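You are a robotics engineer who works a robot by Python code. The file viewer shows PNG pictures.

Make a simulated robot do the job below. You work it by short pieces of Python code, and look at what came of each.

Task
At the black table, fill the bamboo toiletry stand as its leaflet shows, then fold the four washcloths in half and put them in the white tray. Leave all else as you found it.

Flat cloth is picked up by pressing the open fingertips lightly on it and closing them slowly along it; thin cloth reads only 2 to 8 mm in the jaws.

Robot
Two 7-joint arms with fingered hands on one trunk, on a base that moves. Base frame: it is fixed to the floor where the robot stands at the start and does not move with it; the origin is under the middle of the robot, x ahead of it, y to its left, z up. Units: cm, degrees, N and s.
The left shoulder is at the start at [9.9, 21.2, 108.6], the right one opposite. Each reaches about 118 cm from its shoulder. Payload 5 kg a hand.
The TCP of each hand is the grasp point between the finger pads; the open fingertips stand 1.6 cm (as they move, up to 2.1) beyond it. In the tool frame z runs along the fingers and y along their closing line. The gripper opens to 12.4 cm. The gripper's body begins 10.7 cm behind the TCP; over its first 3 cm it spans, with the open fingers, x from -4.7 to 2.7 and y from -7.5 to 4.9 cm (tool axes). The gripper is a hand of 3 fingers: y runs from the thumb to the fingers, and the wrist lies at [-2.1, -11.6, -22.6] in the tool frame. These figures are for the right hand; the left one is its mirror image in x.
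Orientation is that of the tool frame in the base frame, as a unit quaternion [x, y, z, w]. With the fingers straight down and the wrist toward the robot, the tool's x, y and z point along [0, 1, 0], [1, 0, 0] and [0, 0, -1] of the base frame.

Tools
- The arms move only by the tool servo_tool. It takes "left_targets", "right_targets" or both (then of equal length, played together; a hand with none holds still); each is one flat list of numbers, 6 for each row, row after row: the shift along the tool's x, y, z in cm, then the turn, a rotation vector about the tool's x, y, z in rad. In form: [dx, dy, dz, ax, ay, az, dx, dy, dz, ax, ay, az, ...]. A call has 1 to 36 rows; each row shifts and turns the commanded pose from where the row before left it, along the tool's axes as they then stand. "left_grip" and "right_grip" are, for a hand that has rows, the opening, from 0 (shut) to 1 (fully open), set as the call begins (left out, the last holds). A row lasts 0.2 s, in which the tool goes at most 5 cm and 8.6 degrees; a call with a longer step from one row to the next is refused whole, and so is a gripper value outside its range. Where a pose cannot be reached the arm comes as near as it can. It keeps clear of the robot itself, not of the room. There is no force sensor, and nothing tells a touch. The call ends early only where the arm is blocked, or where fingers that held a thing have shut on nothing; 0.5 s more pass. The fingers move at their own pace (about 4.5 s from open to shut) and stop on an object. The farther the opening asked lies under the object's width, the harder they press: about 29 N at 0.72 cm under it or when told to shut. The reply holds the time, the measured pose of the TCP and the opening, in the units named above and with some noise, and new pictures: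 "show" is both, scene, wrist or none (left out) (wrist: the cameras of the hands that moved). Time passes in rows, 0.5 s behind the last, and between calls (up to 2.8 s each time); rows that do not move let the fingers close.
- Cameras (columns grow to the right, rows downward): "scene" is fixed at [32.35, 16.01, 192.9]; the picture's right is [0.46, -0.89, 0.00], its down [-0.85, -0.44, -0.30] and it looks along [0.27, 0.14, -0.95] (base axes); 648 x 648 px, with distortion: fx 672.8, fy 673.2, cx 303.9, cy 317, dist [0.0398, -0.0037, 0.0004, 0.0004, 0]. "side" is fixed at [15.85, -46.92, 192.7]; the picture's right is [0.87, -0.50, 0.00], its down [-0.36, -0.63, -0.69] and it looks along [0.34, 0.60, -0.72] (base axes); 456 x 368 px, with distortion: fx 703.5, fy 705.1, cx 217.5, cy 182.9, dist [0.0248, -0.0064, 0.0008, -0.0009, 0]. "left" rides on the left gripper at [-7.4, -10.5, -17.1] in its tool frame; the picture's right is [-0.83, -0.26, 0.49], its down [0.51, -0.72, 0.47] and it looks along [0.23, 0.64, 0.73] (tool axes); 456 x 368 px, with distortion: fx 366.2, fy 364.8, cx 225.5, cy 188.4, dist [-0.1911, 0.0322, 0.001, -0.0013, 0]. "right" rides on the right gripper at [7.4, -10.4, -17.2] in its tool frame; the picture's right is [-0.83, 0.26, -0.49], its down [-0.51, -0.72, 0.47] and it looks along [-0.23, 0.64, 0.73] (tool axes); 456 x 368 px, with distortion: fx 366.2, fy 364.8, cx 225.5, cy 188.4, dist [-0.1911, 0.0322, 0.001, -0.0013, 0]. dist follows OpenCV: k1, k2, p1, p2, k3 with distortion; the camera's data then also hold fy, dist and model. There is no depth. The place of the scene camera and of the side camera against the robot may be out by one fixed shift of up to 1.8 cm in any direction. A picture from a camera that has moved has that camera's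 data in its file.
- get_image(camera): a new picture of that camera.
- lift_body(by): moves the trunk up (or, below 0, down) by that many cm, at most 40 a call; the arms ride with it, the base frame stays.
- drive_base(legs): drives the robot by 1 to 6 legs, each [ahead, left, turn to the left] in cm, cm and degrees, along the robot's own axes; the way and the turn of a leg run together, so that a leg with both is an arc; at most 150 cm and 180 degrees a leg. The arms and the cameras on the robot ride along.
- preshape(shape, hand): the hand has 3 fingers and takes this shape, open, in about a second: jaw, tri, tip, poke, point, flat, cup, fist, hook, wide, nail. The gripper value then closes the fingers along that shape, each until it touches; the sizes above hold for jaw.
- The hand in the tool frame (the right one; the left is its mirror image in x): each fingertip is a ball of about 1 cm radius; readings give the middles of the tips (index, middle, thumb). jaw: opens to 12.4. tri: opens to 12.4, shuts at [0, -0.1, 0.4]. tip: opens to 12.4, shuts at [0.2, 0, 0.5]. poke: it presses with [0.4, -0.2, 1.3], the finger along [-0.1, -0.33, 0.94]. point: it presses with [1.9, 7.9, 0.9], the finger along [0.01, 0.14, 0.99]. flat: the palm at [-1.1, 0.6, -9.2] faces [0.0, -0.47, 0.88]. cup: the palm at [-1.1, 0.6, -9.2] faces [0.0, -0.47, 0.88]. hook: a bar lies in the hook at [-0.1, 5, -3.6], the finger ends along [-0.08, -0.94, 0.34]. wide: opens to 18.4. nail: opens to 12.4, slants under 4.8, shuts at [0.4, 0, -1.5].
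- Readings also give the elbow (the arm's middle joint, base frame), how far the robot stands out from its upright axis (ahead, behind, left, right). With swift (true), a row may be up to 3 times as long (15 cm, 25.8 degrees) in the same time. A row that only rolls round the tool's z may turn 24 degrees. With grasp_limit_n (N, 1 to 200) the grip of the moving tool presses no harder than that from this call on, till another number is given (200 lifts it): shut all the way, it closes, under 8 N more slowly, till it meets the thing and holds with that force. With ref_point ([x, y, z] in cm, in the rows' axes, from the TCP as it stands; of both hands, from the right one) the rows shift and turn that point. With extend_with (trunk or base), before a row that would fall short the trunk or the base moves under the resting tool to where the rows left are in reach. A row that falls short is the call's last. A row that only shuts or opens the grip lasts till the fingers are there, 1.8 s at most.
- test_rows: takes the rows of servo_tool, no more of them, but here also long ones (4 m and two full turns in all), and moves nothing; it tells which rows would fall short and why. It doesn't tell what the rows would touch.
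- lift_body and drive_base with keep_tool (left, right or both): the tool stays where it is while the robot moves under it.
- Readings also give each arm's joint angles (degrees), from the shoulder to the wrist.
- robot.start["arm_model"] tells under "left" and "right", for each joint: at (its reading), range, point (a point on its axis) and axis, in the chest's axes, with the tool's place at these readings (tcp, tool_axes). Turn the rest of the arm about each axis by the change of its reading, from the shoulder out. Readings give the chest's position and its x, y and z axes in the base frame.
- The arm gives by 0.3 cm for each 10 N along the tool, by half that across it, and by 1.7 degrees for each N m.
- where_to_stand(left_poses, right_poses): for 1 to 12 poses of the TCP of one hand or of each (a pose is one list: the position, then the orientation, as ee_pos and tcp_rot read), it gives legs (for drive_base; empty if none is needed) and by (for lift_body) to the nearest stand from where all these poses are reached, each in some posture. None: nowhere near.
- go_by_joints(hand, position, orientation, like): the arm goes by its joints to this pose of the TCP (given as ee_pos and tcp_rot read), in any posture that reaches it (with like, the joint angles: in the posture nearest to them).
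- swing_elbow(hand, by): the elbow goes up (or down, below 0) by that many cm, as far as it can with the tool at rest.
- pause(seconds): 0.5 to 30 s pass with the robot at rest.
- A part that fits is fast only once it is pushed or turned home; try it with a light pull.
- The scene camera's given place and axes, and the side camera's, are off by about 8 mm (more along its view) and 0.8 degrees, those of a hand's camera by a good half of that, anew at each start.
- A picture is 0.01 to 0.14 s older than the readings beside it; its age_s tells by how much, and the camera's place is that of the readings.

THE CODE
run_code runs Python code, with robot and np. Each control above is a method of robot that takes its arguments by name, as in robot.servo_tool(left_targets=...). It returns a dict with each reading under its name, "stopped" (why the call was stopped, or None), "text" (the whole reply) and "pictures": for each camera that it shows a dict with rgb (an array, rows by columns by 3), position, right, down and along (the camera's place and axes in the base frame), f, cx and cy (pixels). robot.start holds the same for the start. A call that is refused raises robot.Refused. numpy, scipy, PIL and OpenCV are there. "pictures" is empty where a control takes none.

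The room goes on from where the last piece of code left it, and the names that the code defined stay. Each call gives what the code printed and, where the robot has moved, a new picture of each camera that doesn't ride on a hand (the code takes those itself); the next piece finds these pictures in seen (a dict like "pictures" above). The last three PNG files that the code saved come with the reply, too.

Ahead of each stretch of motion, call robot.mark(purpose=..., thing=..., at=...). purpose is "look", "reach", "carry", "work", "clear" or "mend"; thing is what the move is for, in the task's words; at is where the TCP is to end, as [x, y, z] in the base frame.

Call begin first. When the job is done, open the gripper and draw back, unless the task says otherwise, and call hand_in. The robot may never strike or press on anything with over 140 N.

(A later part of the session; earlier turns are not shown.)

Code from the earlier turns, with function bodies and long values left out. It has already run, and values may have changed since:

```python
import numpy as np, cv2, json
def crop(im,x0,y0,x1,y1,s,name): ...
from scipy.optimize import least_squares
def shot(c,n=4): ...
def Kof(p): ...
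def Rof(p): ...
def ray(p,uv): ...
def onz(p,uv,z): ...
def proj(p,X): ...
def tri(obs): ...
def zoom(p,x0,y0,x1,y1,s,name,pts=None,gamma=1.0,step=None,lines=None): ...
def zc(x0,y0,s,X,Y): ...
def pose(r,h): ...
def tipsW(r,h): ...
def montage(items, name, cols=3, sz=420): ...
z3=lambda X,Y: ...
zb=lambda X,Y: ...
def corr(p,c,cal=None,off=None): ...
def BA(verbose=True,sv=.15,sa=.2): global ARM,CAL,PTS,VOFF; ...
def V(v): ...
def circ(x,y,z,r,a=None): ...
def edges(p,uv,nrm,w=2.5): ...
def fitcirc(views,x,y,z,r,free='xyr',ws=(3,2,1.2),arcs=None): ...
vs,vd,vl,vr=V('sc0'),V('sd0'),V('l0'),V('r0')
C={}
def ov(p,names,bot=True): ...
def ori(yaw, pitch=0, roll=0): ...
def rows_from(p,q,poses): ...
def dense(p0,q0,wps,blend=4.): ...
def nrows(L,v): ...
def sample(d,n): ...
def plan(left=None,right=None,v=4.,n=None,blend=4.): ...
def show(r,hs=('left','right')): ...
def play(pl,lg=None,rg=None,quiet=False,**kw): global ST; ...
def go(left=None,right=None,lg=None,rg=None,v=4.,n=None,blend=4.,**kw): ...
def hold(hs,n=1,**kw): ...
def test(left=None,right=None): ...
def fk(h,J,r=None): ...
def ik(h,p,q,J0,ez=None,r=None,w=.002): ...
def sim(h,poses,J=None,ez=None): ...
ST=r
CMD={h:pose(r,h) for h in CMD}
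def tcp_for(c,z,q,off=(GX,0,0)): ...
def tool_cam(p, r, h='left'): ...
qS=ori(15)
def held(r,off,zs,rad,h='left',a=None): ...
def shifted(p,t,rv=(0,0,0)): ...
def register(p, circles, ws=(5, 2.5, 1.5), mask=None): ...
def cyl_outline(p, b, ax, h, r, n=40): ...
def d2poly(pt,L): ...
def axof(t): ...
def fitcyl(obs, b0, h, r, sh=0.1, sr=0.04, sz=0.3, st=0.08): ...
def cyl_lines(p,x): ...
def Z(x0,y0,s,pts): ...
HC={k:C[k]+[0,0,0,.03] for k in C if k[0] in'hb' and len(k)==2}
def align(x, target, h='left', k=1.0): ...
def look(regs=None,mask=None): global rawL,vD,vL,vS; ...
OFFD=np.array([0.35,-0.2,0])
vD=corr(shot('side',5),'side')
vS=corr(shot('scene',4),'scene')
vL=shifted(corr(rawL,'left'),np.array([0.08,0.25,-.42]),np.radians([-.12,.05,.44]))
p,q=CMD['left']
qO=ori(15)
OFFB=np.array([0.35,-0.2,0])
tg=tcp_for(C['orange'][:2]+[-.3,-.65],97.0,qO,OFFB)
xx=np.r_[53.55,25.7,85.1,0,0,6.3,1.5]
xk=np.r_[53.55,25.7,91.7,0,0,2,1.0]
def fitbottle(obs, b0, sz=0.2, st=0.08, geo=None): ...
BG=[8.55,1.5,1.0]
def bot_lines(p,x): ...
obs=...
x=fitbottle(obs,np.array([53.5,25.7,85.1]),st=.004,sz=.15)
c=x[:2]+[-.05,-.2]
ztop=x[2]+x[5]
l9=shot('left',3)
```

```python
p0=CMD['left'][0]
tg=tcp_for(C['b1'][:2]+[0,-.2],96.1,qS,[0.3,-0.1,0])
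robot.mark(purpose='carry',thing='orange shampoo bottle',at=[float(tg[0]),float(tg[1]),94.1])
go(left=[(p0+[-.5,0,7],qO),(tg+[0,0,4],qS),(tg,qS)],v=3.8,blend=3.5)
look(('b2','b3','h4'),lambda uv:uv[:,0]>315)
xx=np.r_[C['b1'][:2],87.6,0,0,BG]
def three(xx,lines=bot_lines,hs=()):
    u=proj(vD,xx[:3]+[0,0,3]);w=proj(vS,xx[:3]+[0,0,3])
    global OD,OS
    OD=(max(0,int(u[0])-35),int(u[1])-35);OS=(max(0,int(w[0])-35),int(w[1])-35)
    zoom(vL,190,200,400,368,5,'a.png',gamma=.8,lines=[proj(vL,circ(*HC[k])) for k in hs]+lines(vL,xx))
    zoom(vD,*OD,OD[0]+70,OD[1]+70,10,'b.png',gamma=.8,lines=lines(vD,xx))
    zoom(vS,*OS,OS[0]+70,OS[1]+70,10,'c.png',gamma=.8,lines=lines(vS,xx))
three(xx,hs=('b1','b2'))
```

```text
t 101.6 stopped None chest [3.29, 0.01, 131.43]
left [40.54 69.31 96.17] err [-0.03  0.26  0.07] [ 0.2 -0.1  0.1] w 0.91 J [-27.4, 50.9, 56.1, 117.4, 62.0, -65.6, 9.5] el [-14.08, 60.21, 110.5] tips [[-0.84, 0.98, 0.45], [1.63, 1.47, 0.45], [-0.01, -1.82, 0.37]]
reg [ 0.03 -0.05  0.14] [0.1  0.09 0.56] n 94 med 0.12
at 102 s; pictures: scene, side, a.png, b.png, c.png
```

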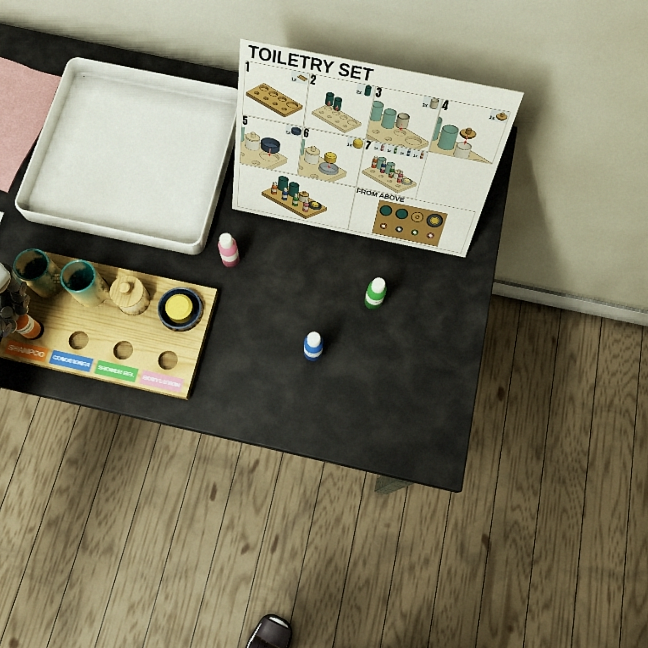

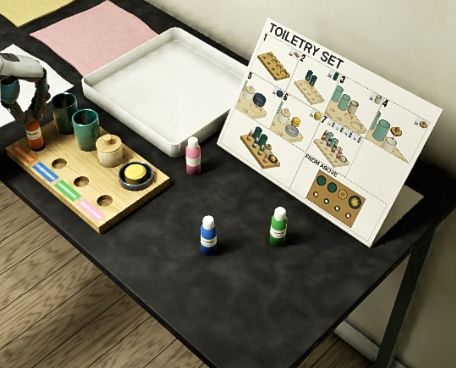

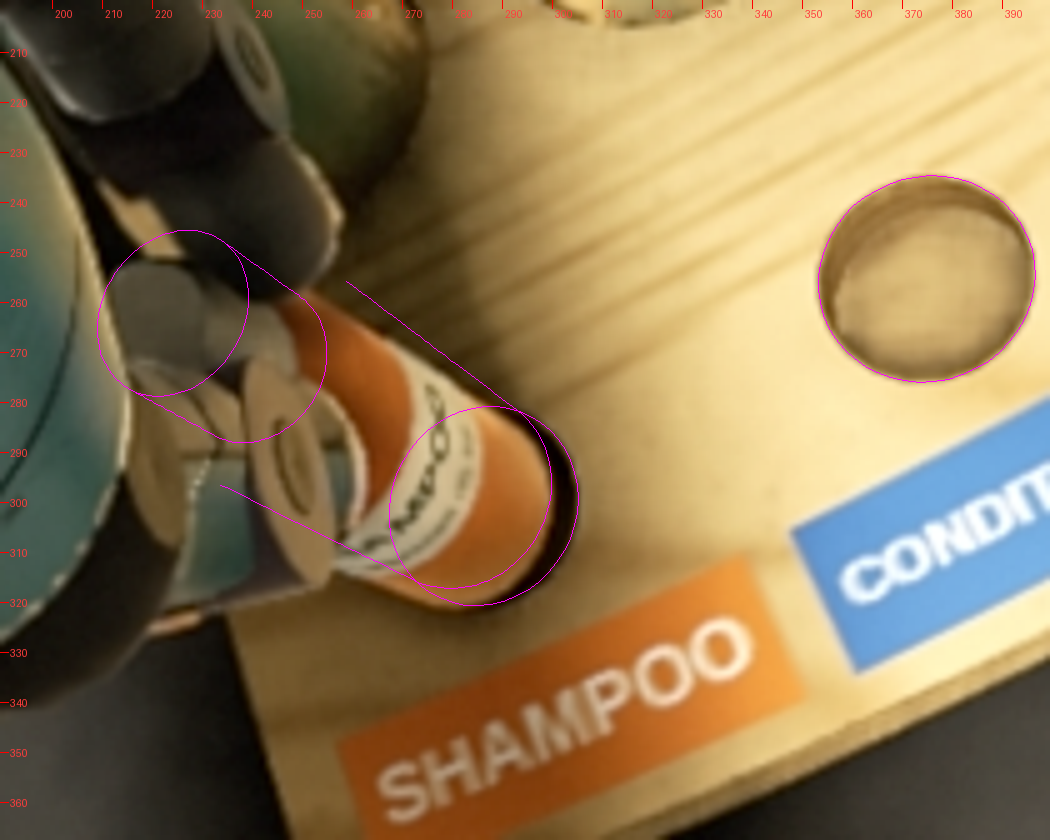

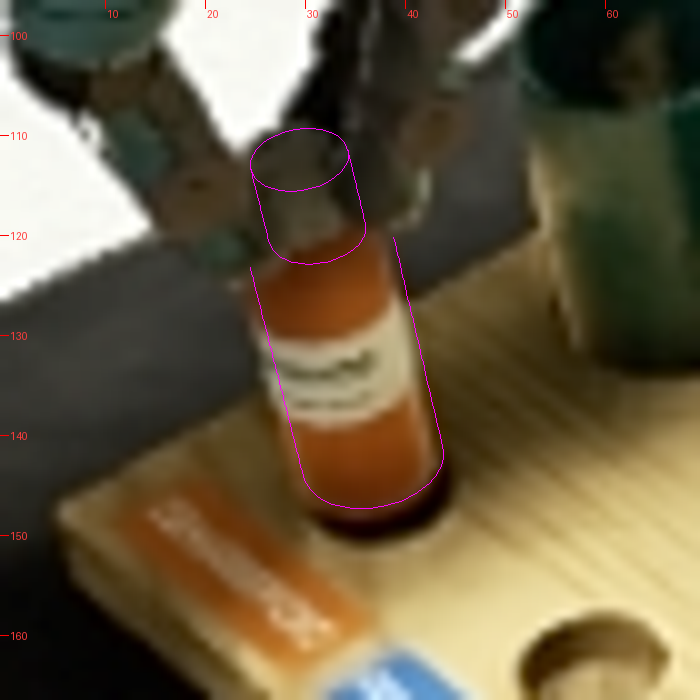

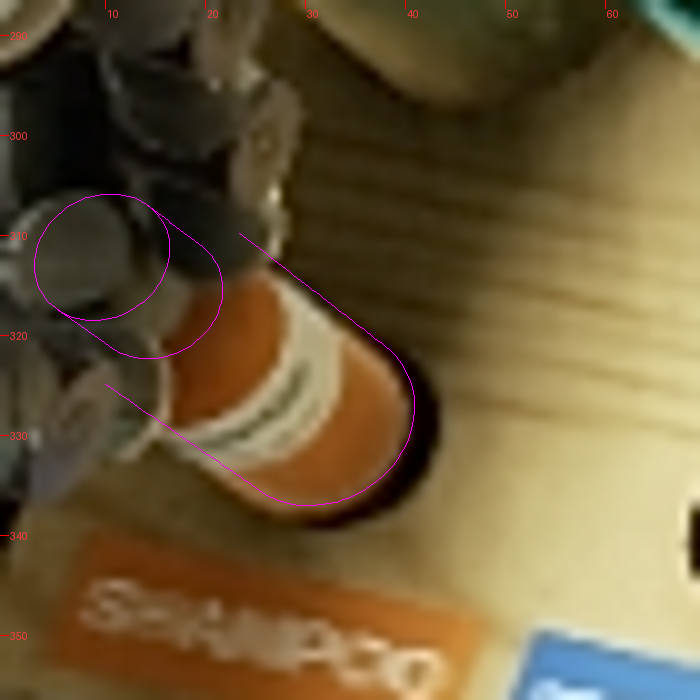

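```python
obs=[(vL,'body',Z(190,200,5,[(335,307),(400,347),(470,398),(520,432),(552,490),(540,550),(505,593),(455,606),(400,594),(350,577)]),.7),
(vL,'cap',Z(190,200,5,[(150,258),(120,268)]),1.2),
(vD,'body',Z(*OD,10,[(390,275),(410,360),(428,440),(420,490),(360,518),(305,503),(280,440),(255,350)]),.5),
(vS,'body',Z(*OS,10,[(310,298),(380,355),(408,410),(390,470),(340,508),(290,513),(230,485),(180,450)]),.5),
(vS,'cap',Z(*OS,10,[(80,192),(35,210),(18,250)]),.8)]
x=fitbottle(obs,np.array([*C['b1'][:2],87.7]),sz=.3);print(C['b1'])
hx=C['b1'][:2]
def insert(x,hx,zf=85.4,k=.8):
    go(left=[align(x,[*hx,87.0],k=k),align(x,[*hx,zf],k=k)],v=.8,blend=.3)
    look()
    xx=np.r_[hx,85.55,0,0,BG];u=proj(vD,xx[:3]+[0,0,4]);w=proj(vS,xx[:3]+[0,0,4])
    montage([(vL,265,285,60),(vD,*u,28,None,bot_lines(vD,xx)),(vS,*w,28,None,bot_lines(vS,xx))],'a.png',cols=3,sz=450)
insert(x,hx)
```

```text
bottom [40.19 69.64 87.32] +- [0.04 0.06 0.11] tilt deg [0.7 2.5] +- [0.6 0.7] geo [8.56 1.52 1.  ] rms 0.55
[40.39609015 69.5178575  86.61        1.54416771]
t 103.4 stopped None chest [3.25, -0.03, 131.44]
left [40.73 68.78 94.36] err [0.04 0.15 0.2 ] [ 0.2 -0.   0.2] w 0.91 J [-27.2, 49.9, 53.5, 118.3, 57.9, -63.4, 10.4] el [-14.41, 59.69, 109.81] tips [[-0.84, 0.98, 0.45], [1.63, 1.47, 0.45], [-0.01, -1.82, 0.37]]
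at 103 s; pictures: scene, side, a.png
```

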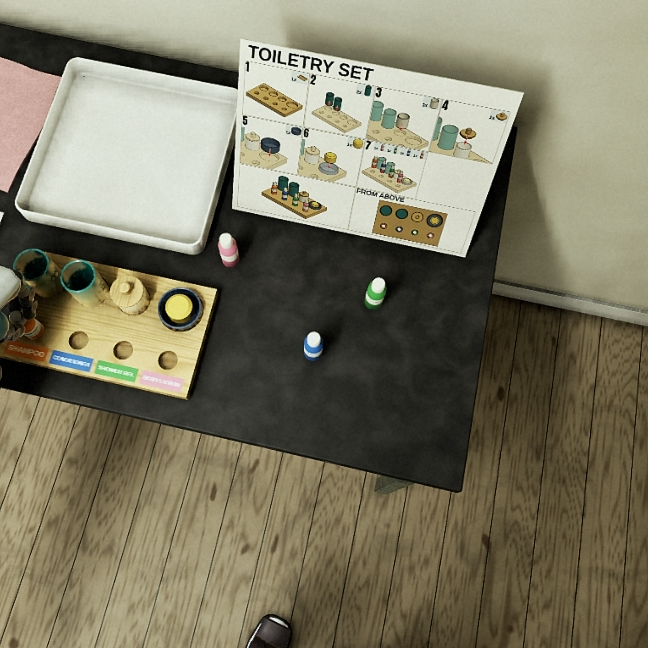

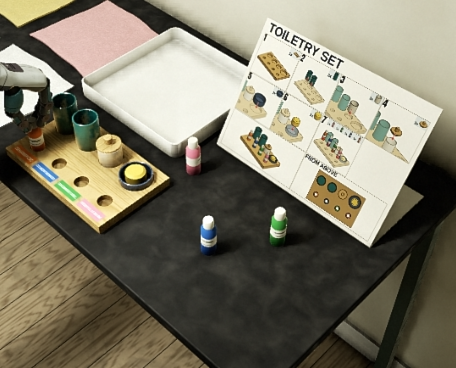

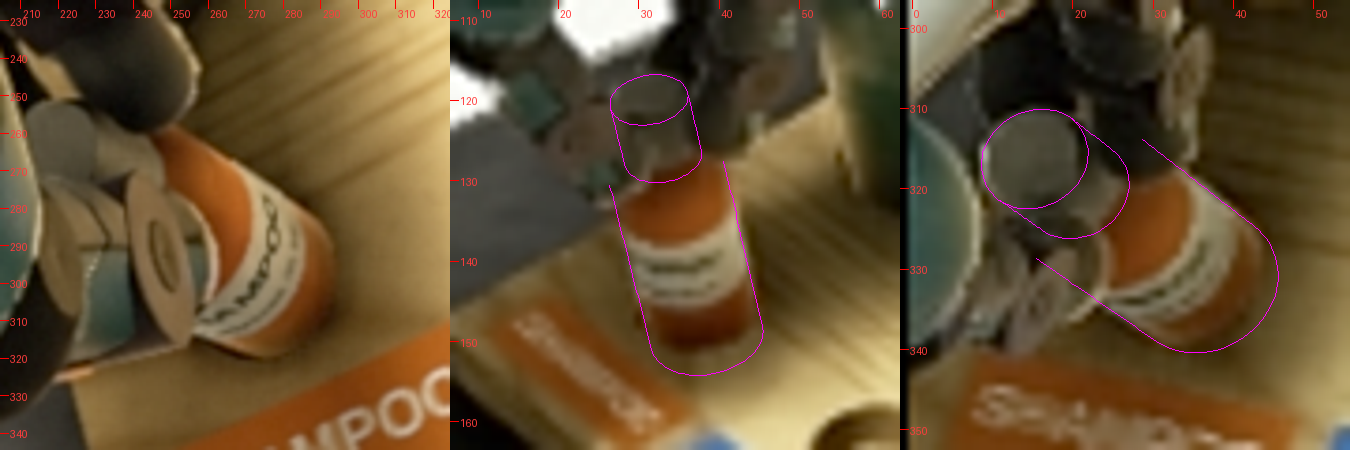

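```python
def capxy(n):
    c,e=fitcirc([vS],*C[n][:3],1.0,'xy',ws=(3,1.5),arcs=[(-10,190)]);c0,_=fitcirc([vs],*C[n][:3],1.0,'xy',ws=(3,1.5),arcs=[(-10,190)]);print(n,c.round(2),c0.round(2));return c[:2]
BXY={n:capxy(n) for n in('blue','green','pink')}
def to_bottle(prev,n,name,d):
    p,q=CMD['left']
    robot.mark(purpose='clear',thing=prev,at=[float(p[0]),float(p[1]),100.])
    hold(['left'],1,lg=3.6,quiet=True)
    tg=tcp_for(BXY[n]+d,96.8,qO,OFFB)
    robot.mark(purpose='reach',thing=name,at=[float(tg[0]),float(tg[1]),93.1])
    go(left=[(p+[0,0,6],q),(tg+[0,0,3.5],qO),(tg,qO)],v=3.8,blend=3)
    look()
    xx=np.r_[BXY[n]+d+[.05,.2],85.15,0,0,BG]
    zoom(vL,190,200,400,368,5,'a.png',gamma=.7,lines=bot_lines(vL,xx))
to_bottle('orange shampoo bottle','blue','blue conditioner bottle',np.array([-.4,-.7]))
```

```text
blue [59.23 27.56 93.38  1.  ] [59.21 27.56 93.38  1.  ]
green [72.01 22.65 93.38  1.  ] [72.01 22.65 93.38  1.  ]
pink [67.24 47.97 93.39  1.  ] [67.23 47.97 93.39  1.  ]
t 109.0 stopped None chest [3.29, -0.02, 131.43]
left [59.13 26.76 96.83] err [0.02 0.19 0.03] [ 0.  -0.2 -0. ] w 3.53 J [-38.1, 124.5, 34.7, 132.3, 41.0, -61.9, 107.4] el [31.21, 59.51, 143.31] tips [[-0.9, 2.71, 0.52], [1.47, 2.65, 0.46], [-0.01, -2.87, 0.42]]
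at 109 s; pictures: scene, side, a.png
```

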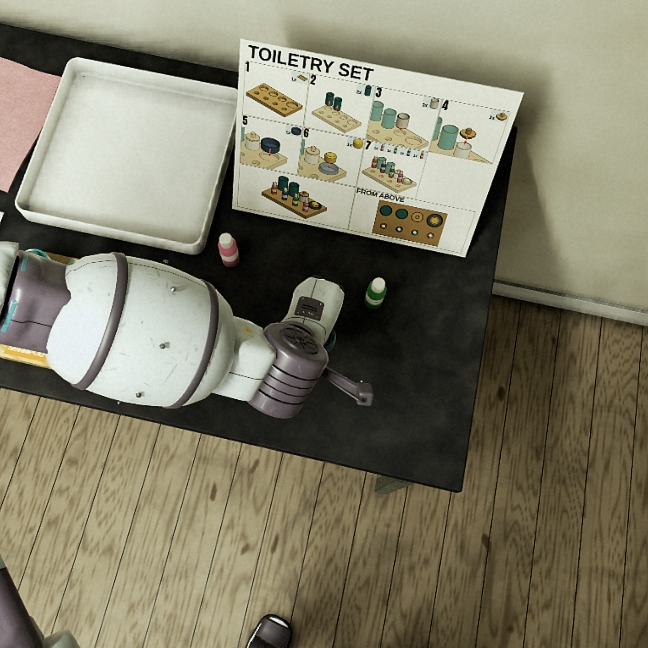

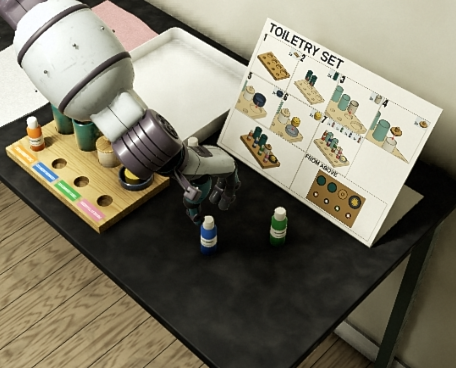

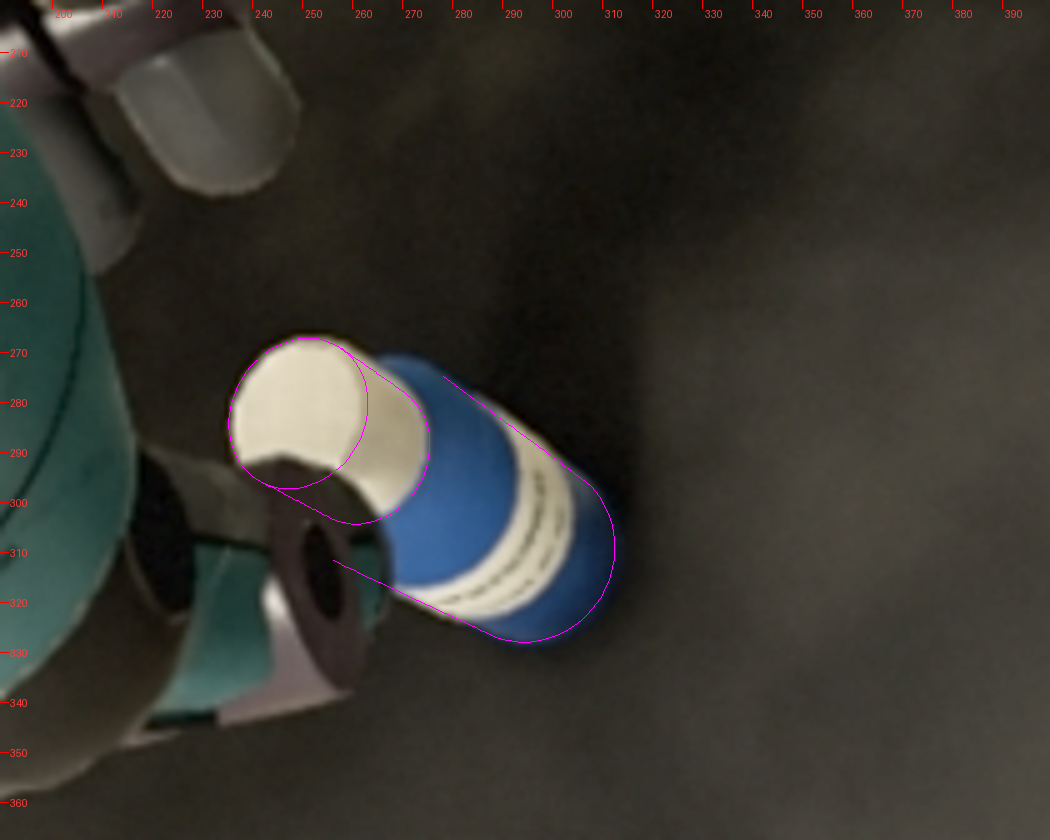

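```python
def grab_carry(c,name,hole,regs,mask,lift=7,via=None):
    go(left=[(tcp_for(c,93.15,qO,OFFB),qO)],lg=3.1,v=2.2,quiet=True)
    hold(['left'],1,lg=0,grasp_limit_n=12)
    assert .6<ST['left_gripper_width']<2
    p0=CMD['left'][0]
    tg=tcp_for(C[hole][:2]+[0.12,-.38],96.1,qS,[0.3,-0.1,0])
    robot.mark(purpose='carry',thing=name,at=[float(tg[0]),float(tg[1]),94.3])
    go(left=[(p0+[0,0,lift],qO)]+(via or [])+[(tg+[0,0,4],qS),(tg,qS)],v=3.8,blend=3.5)
    look(regs,mask)
    three(np.r_[C[hole][:2],87.4,0,0,BG],hs=(hole,))
grab_carry(BXY['blue']+[-.4,-.7],'blue conditioner bottle','b2',('b3','b4'),lambda uv:uv[:,0]>315,via=[((47,46,100.5),qS)])
```

```text
t 112.0 stopped None chest [3.28, 0.01, 131.42]
left [59.12 26.79 93.17] err [0.01 0.22 0.02] [ 0.  -0.2 -0. ] w 1.29 J [-43.0, 125.5, 34.6, 130.8, 36.3, -61.3, 110.7] el [32.81, 58.9, 141.41] tips [[-0.87, 1.24, 0.4], [1.6, 1.53, 0.48], [0.02, -1.71, 0.31]]
t 115.8 stopped None chest [3.29, 0.01, 131.41]
left [42.59 61.77 96.15] err [-0.1   0.21  0.05] [ 0.1 -0.2 -0. ] w 1.26 J [-29.1, 53.9, 51.7, 125.4, 56.1, -65.1, 22.1] el [-13.11, 61.5, 112.21] tips [[-0.88, 1.07, 0.47], [1.55, 1.54, 0.51], [0.02, -1.71, 0.31]]
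reg [-0.01  0.11  0.16] [-0.01 -0.02  0.26] n 81 med 0.1
at 116 s; pictures: scene, side, a.png, b.png, c.png
```

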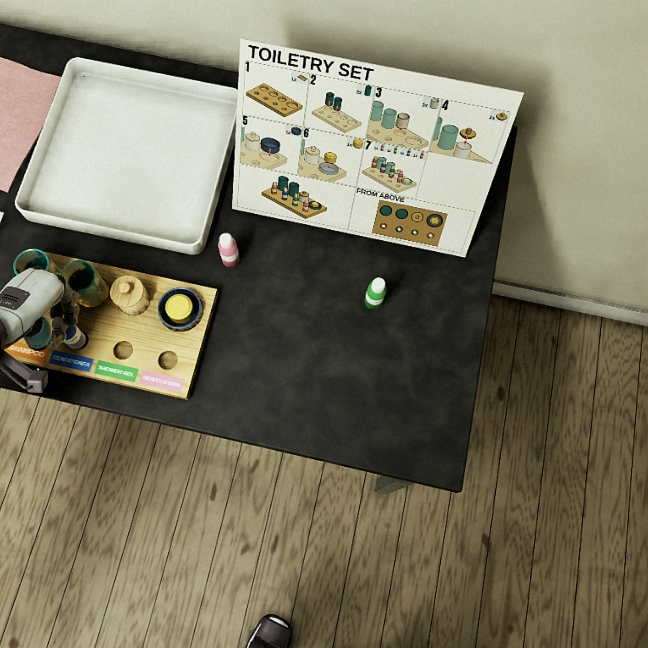

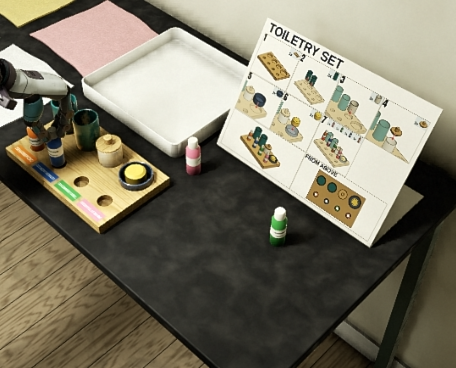

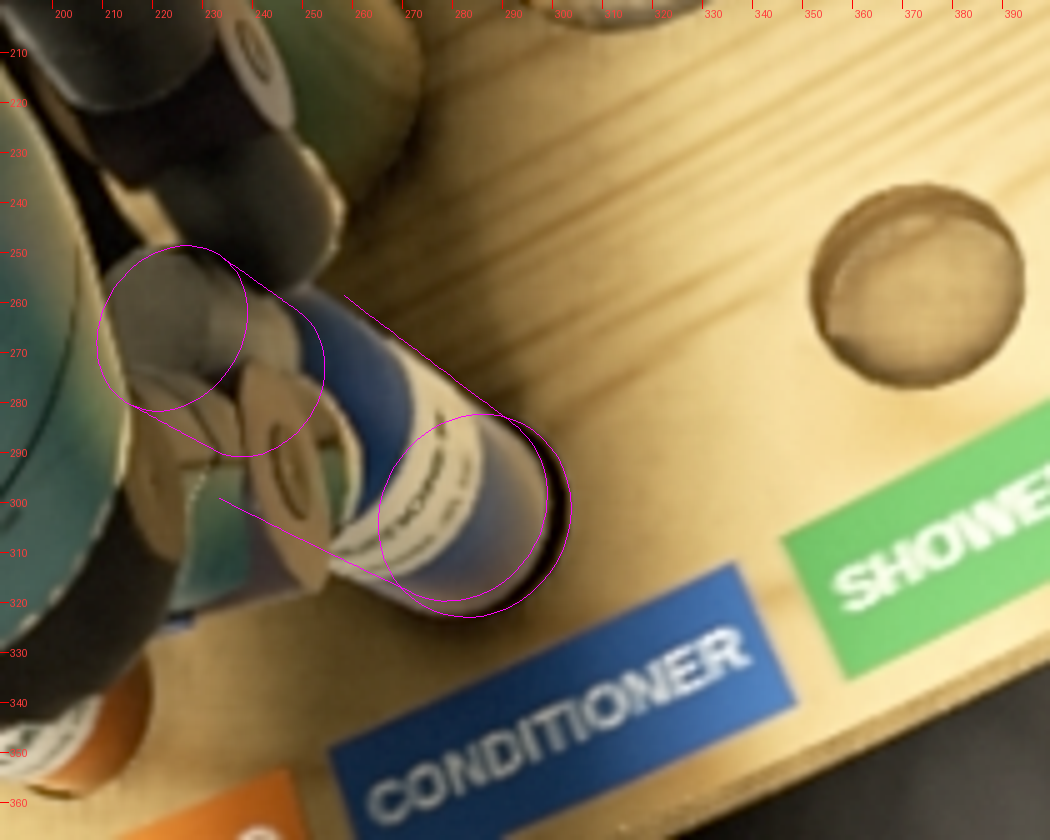

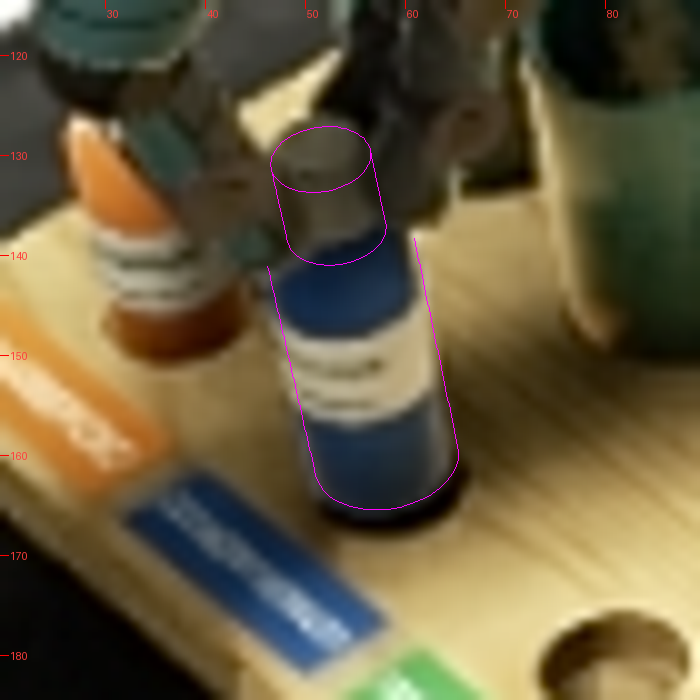

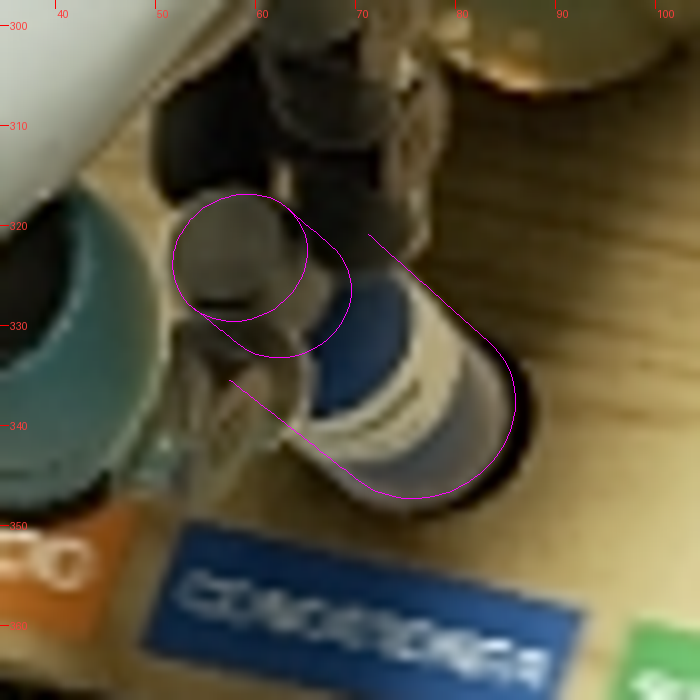

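```python
obs=[(vL,'body',Z(190,200,5,[(335,304),(400,349),(470,402),(520,440),(550,495),(540,555),(505,597),(455,613),(400,601),(345,580)]),.7),
(vL,'cap',Z(190,200,5,[(165,243),(125,258)]),1.2),
(vD,'body',Z(*OD,10,[(412,260),(432,350),(453,440),(440,487),(380,515),(325,505),(300,440),(278,350)]),.6),
(vS,'body',Z(*OS,10,[(430,288),(490,352),(515,410),(495,470),(445,503),(390,508),(340,478),(300,443)]),.5),
(vS,'cap',Z(*OS,10,[(230,188),(188,205),(169,250)]),.8)]
x=fitbottle(obs,np.array([*C['b2'][:2],87.4]),sz=.2);print(C['b2'])
insert(x,C['b2'][:2])
```

```text
bottom [42.22 62.21 87.27] +- [0.04 0.06 0.11] tilt deg [1.9 2. ] +- [0.7 0.7] geo [8.58 1.52 1.  ] rms 0.59
[42.39361425 62.19916754 86.61        1.57248504]
t 117.7 stopped None chest [3.27, -0.01, 131.42]
left [42.56 61.47 94.35] err [-0.07  0.17  0.13] [-0.1 -0.2 -0.1] w 1.19 J [-28.9, 52.3, 49.1, 126.0, 52.0, -62.5, 22.6] el [-13.8, 60.71, 111.22] tips [[-0.92, 1.23, 0.55], [1.59, 1.41, 0.34], [-0.05, -1.7, 0.3]]
at 118 s; pictures: scene, side, a.png
```

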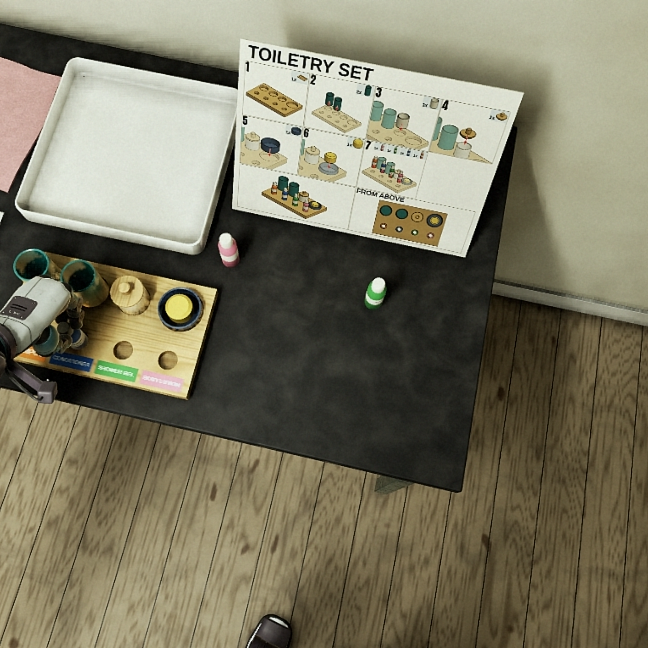

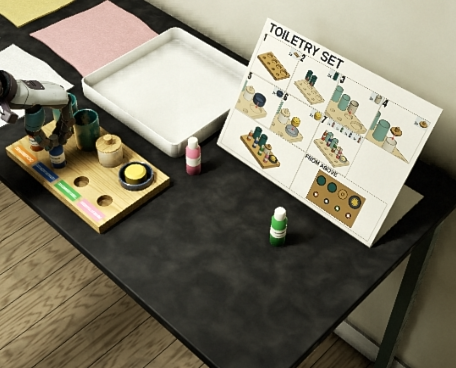

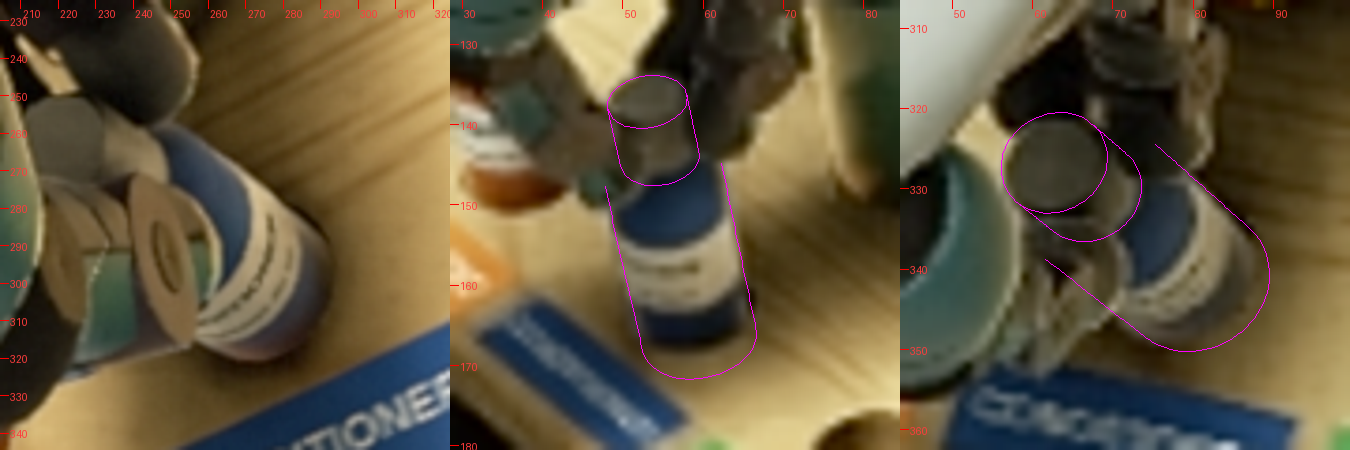

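```python
to_bottle('blue conditioner bottle','green','green shower gel bottle',np.array([-.4,-.8]))
```

```text
t 123.0 stopped None chest [3.29, 0.06, 131.4]
left [71.87 21.96 96.88] err [-0.02  0.4   0.08] [0.  0.  0.2] w 3.57 J [-46.3, 136.2, 44.9, 114.1, 50.9, -57.5, 101.9] el [39.49, 52.49, 142.7] tips [[-0.92, 2.72, 0.44], [1.55, 2.85, 0.44], [0.03, -2.88, 0.29]]
at 123 s; pictures: scene, side, a.png
```

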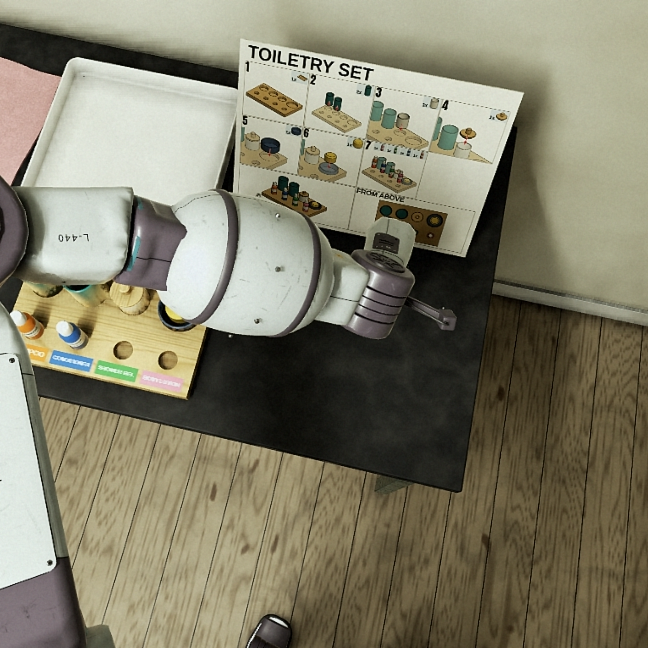

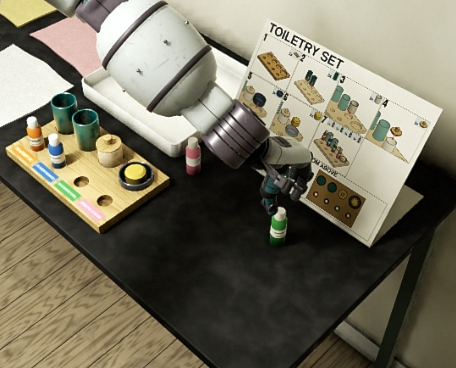

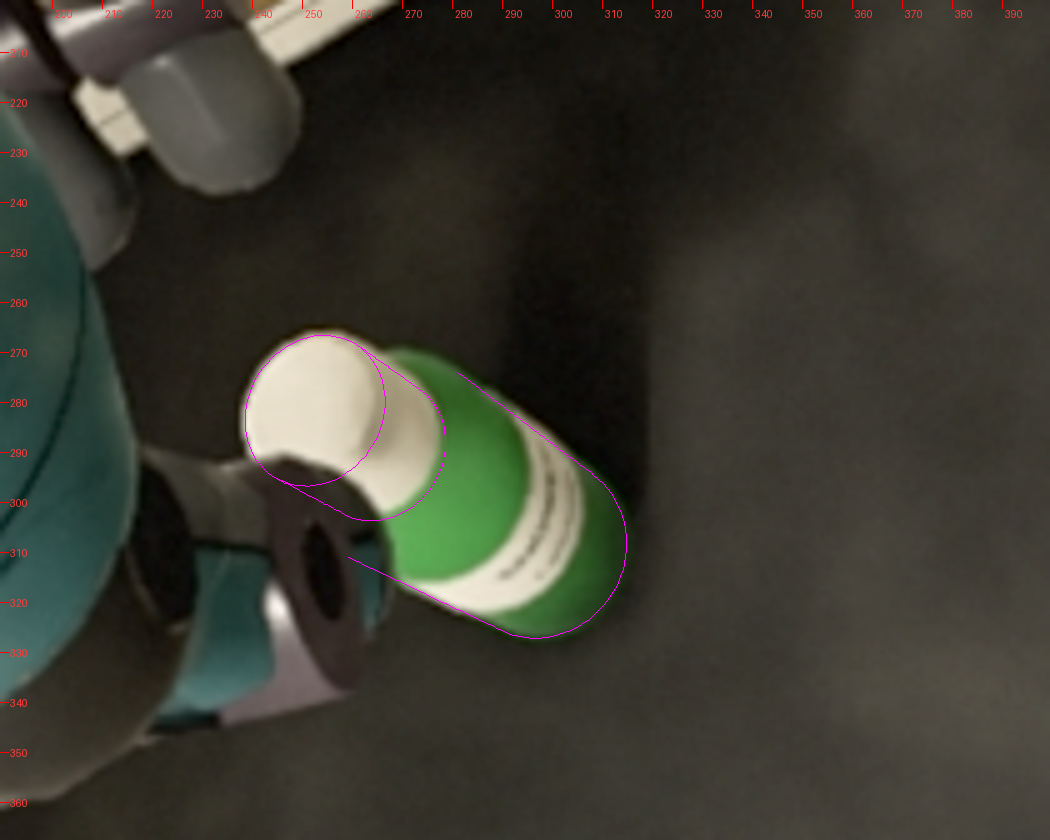

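```python
grab_carry(BXY['green']+[-.38,-.9],'green shower gel bottle','b3',('b4',),lambda uv:uv[:,0]>315,via=[((48.5,43,100.5),qS)])
```

```text
t 126.2 stopped None chest [3.28, -0.0, 131.41]
left [71.89 21.75 93.25] err [-0.02  0.29  0.1 ] [-0.2 -0.   0.2] w 1.05 J [-49.9, 137.2, 44.4, 112.8, 47.2, -56.5, 104.8] el [40.71, 51.81, 140.8] tips [[-0.8, 1.27, 0.53], [1.5, 1.33, 0.59], [-0.06, -1.82, 0.33]]
t 130.2 stopped None chest [3.29, -0.0, 131.41]
left [44.57 54.49 96.11] err [-0.12  0.26  0.01] [0.2 0.  0.2] w 1.08 J [-29.6, 59.5, 45.9, 131.9, 49.3, -66.1, 36.3] el [-10.1, 63.68, 114.59] tips [[-0.84, 1.22, 0.36], [1.58, 1.4, 0.45], [-0.01, -1.71, 0.32]]
reg [-0.03  0.18  0.34] [-0.03  0.03  0.01] n 60 med 0.12
at 130 s; pictures: scene, side, a.png, b.png, c.png
```

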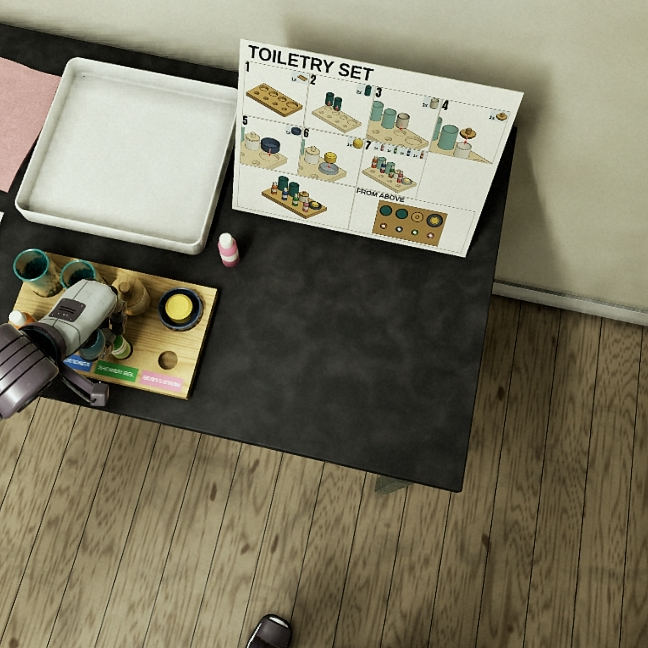

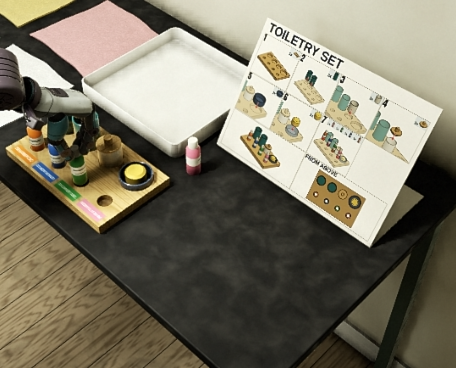

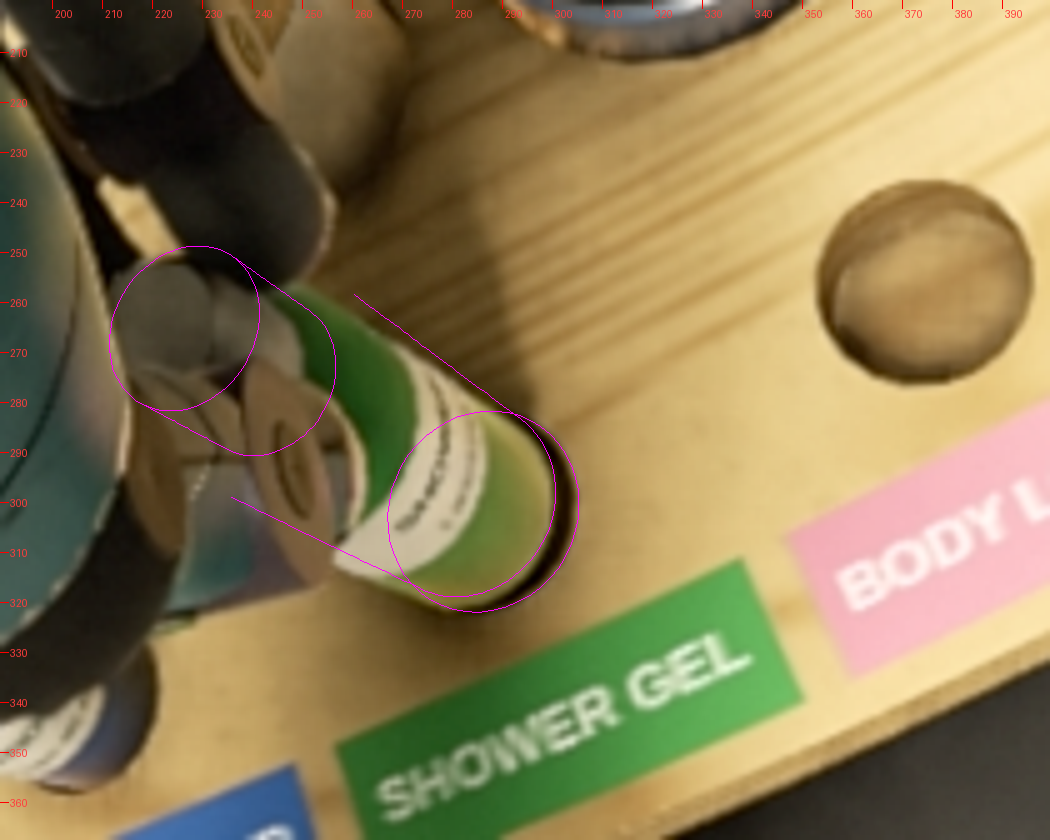

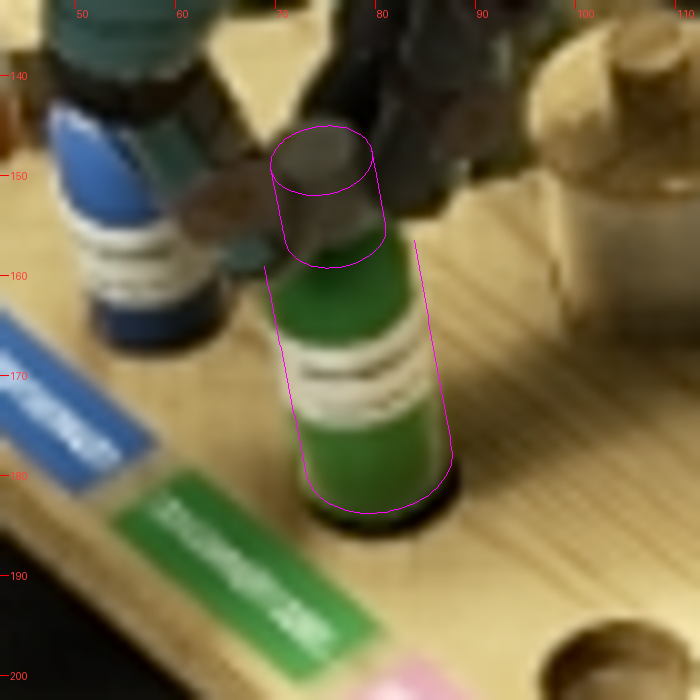

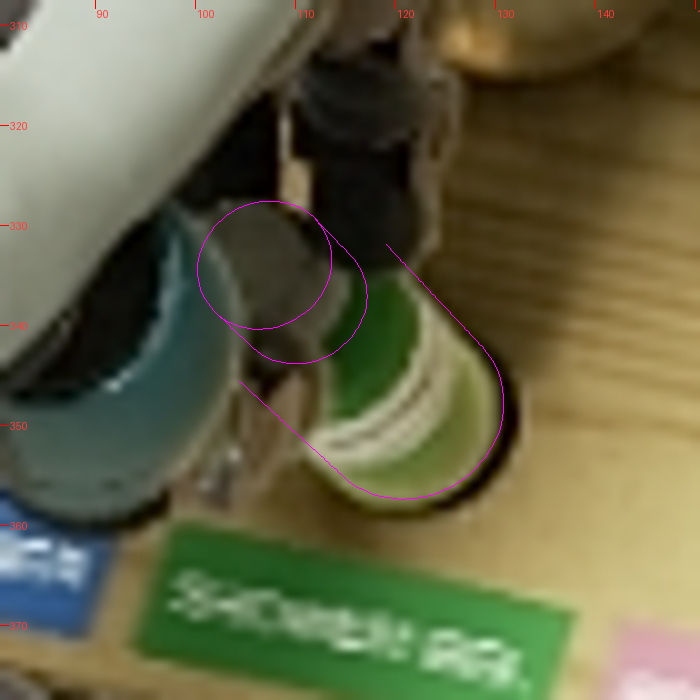

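```python
obs=[(vL,'body',Z(190,200,5,[(340,303),(405,350),(475,401),(525,438),(555,495),(545,550),(510,592),(460,607),(405,597),(350,576)]),.7),
(vL,'cap',Z(190,200,5,[(160,252),(125,266)]),1.2),
(vD,'body',Z(*OD,10,[(410,260),(428,350),(447,440),(437,487),(375,518),(320,505),(297,440),(275,350)]),.6),
(vS,'body',Z(*OS,10,[(420,290),(475,352),(502,410),(485,470),(435,502),(380,506),(330,478),(305,452)]),.5),
(vS,'cap',Z(*OS,10,[(250,200),(205,215),(290,212)]),.8)]
x=fitbottle(obs,np.array([*C['b3'][:2],87.3]),sz=.2);print(C['b3'])
insert(x,C['b3'][:2])
```

```text
bottom [44.24 54.93 87.28] +- [0.04 0.06 0.11] tilt deg [1.1 1.9] +- [0.6 0.8] geo [8.6  1.51 1.  ] rms 0.64
[44.39411124 54.87566593 86.61        1.56510313]
t 131.7 stopped None chest [3.27, -0.02, 131.42]
left [44.59 54.14 94.39] err [-0.12  0.2   0.19] [-0.1  0.1  0.2] w 1.08 J [-29.3, 58.9, 42.8, 132.2, 45.0, -64.4, 37.7] el [-10.31, 63.39, 114.09] tips [[-0.97, 1.11, 0.44], [1.58, 1.4, 0.45], [0.01, -1.71, 0.29]]
at 132 s; pictures: scene, side, a.png
```

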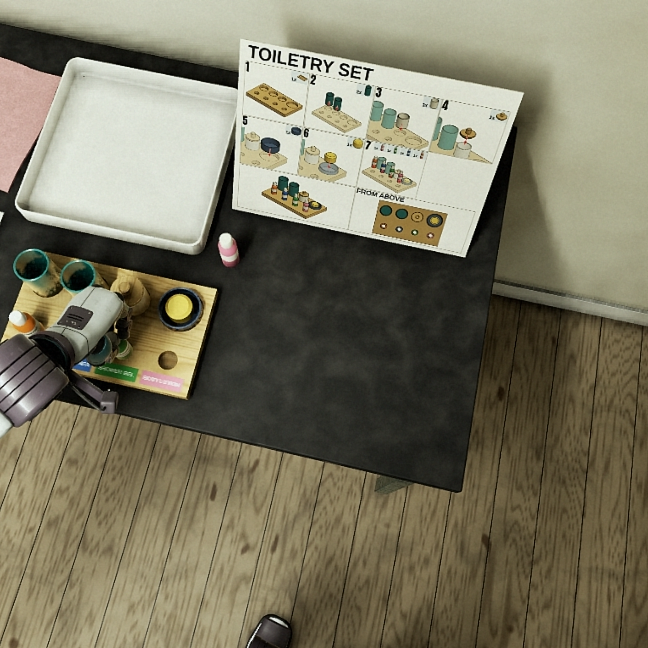

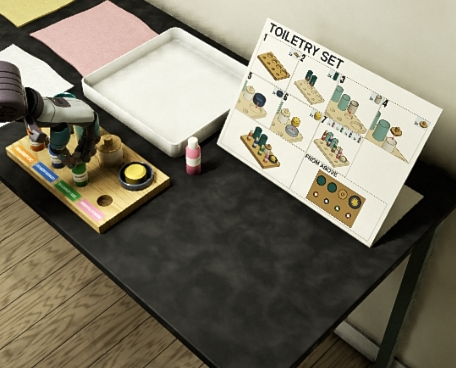

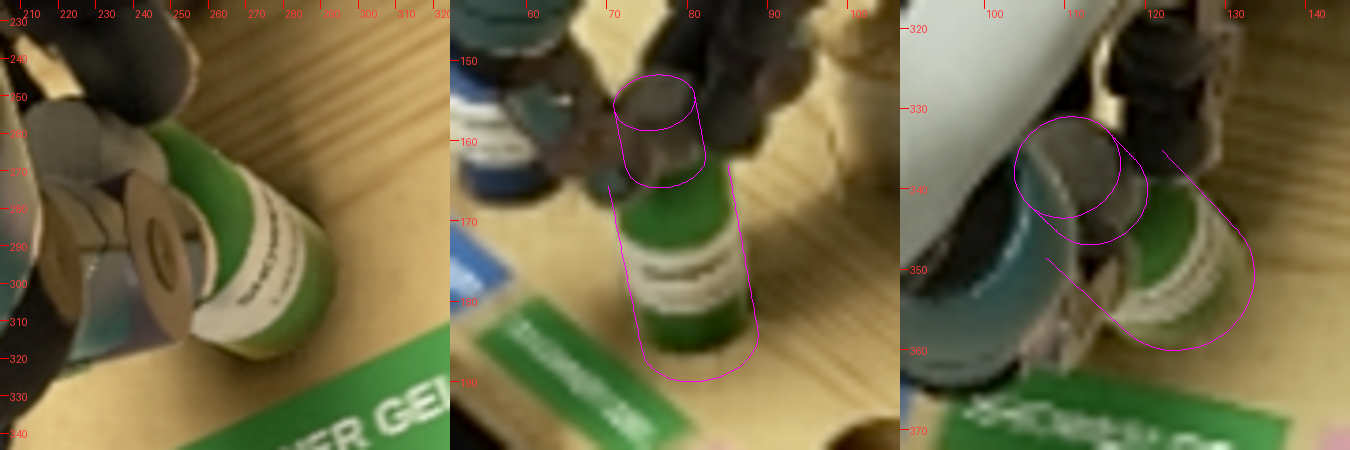

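```python
to_bottle('green shower gel bottle','pink','pink body lotion bottle',np.array([-.25,-.6]))
```

```text
t 135.8 stopped None chest [3.26, 0.04, 131.44]
left [67.2  47.39 96.9 ] err [-0.07  0.31  0.1 ] [-0.1 -0.1  0.2] w 3.78 J [-33.4, 108.2, 32.0, 112.1, 52.2, -46.0, 73.0] el [20.49, 66.01, 138.2] tips [[-0.8, 2.92, 0.49], [1.57, 2.79, 0.49], [-0.09, -2.85, 0.3]]
at 136 s; pictures: scene, side, a.png
```

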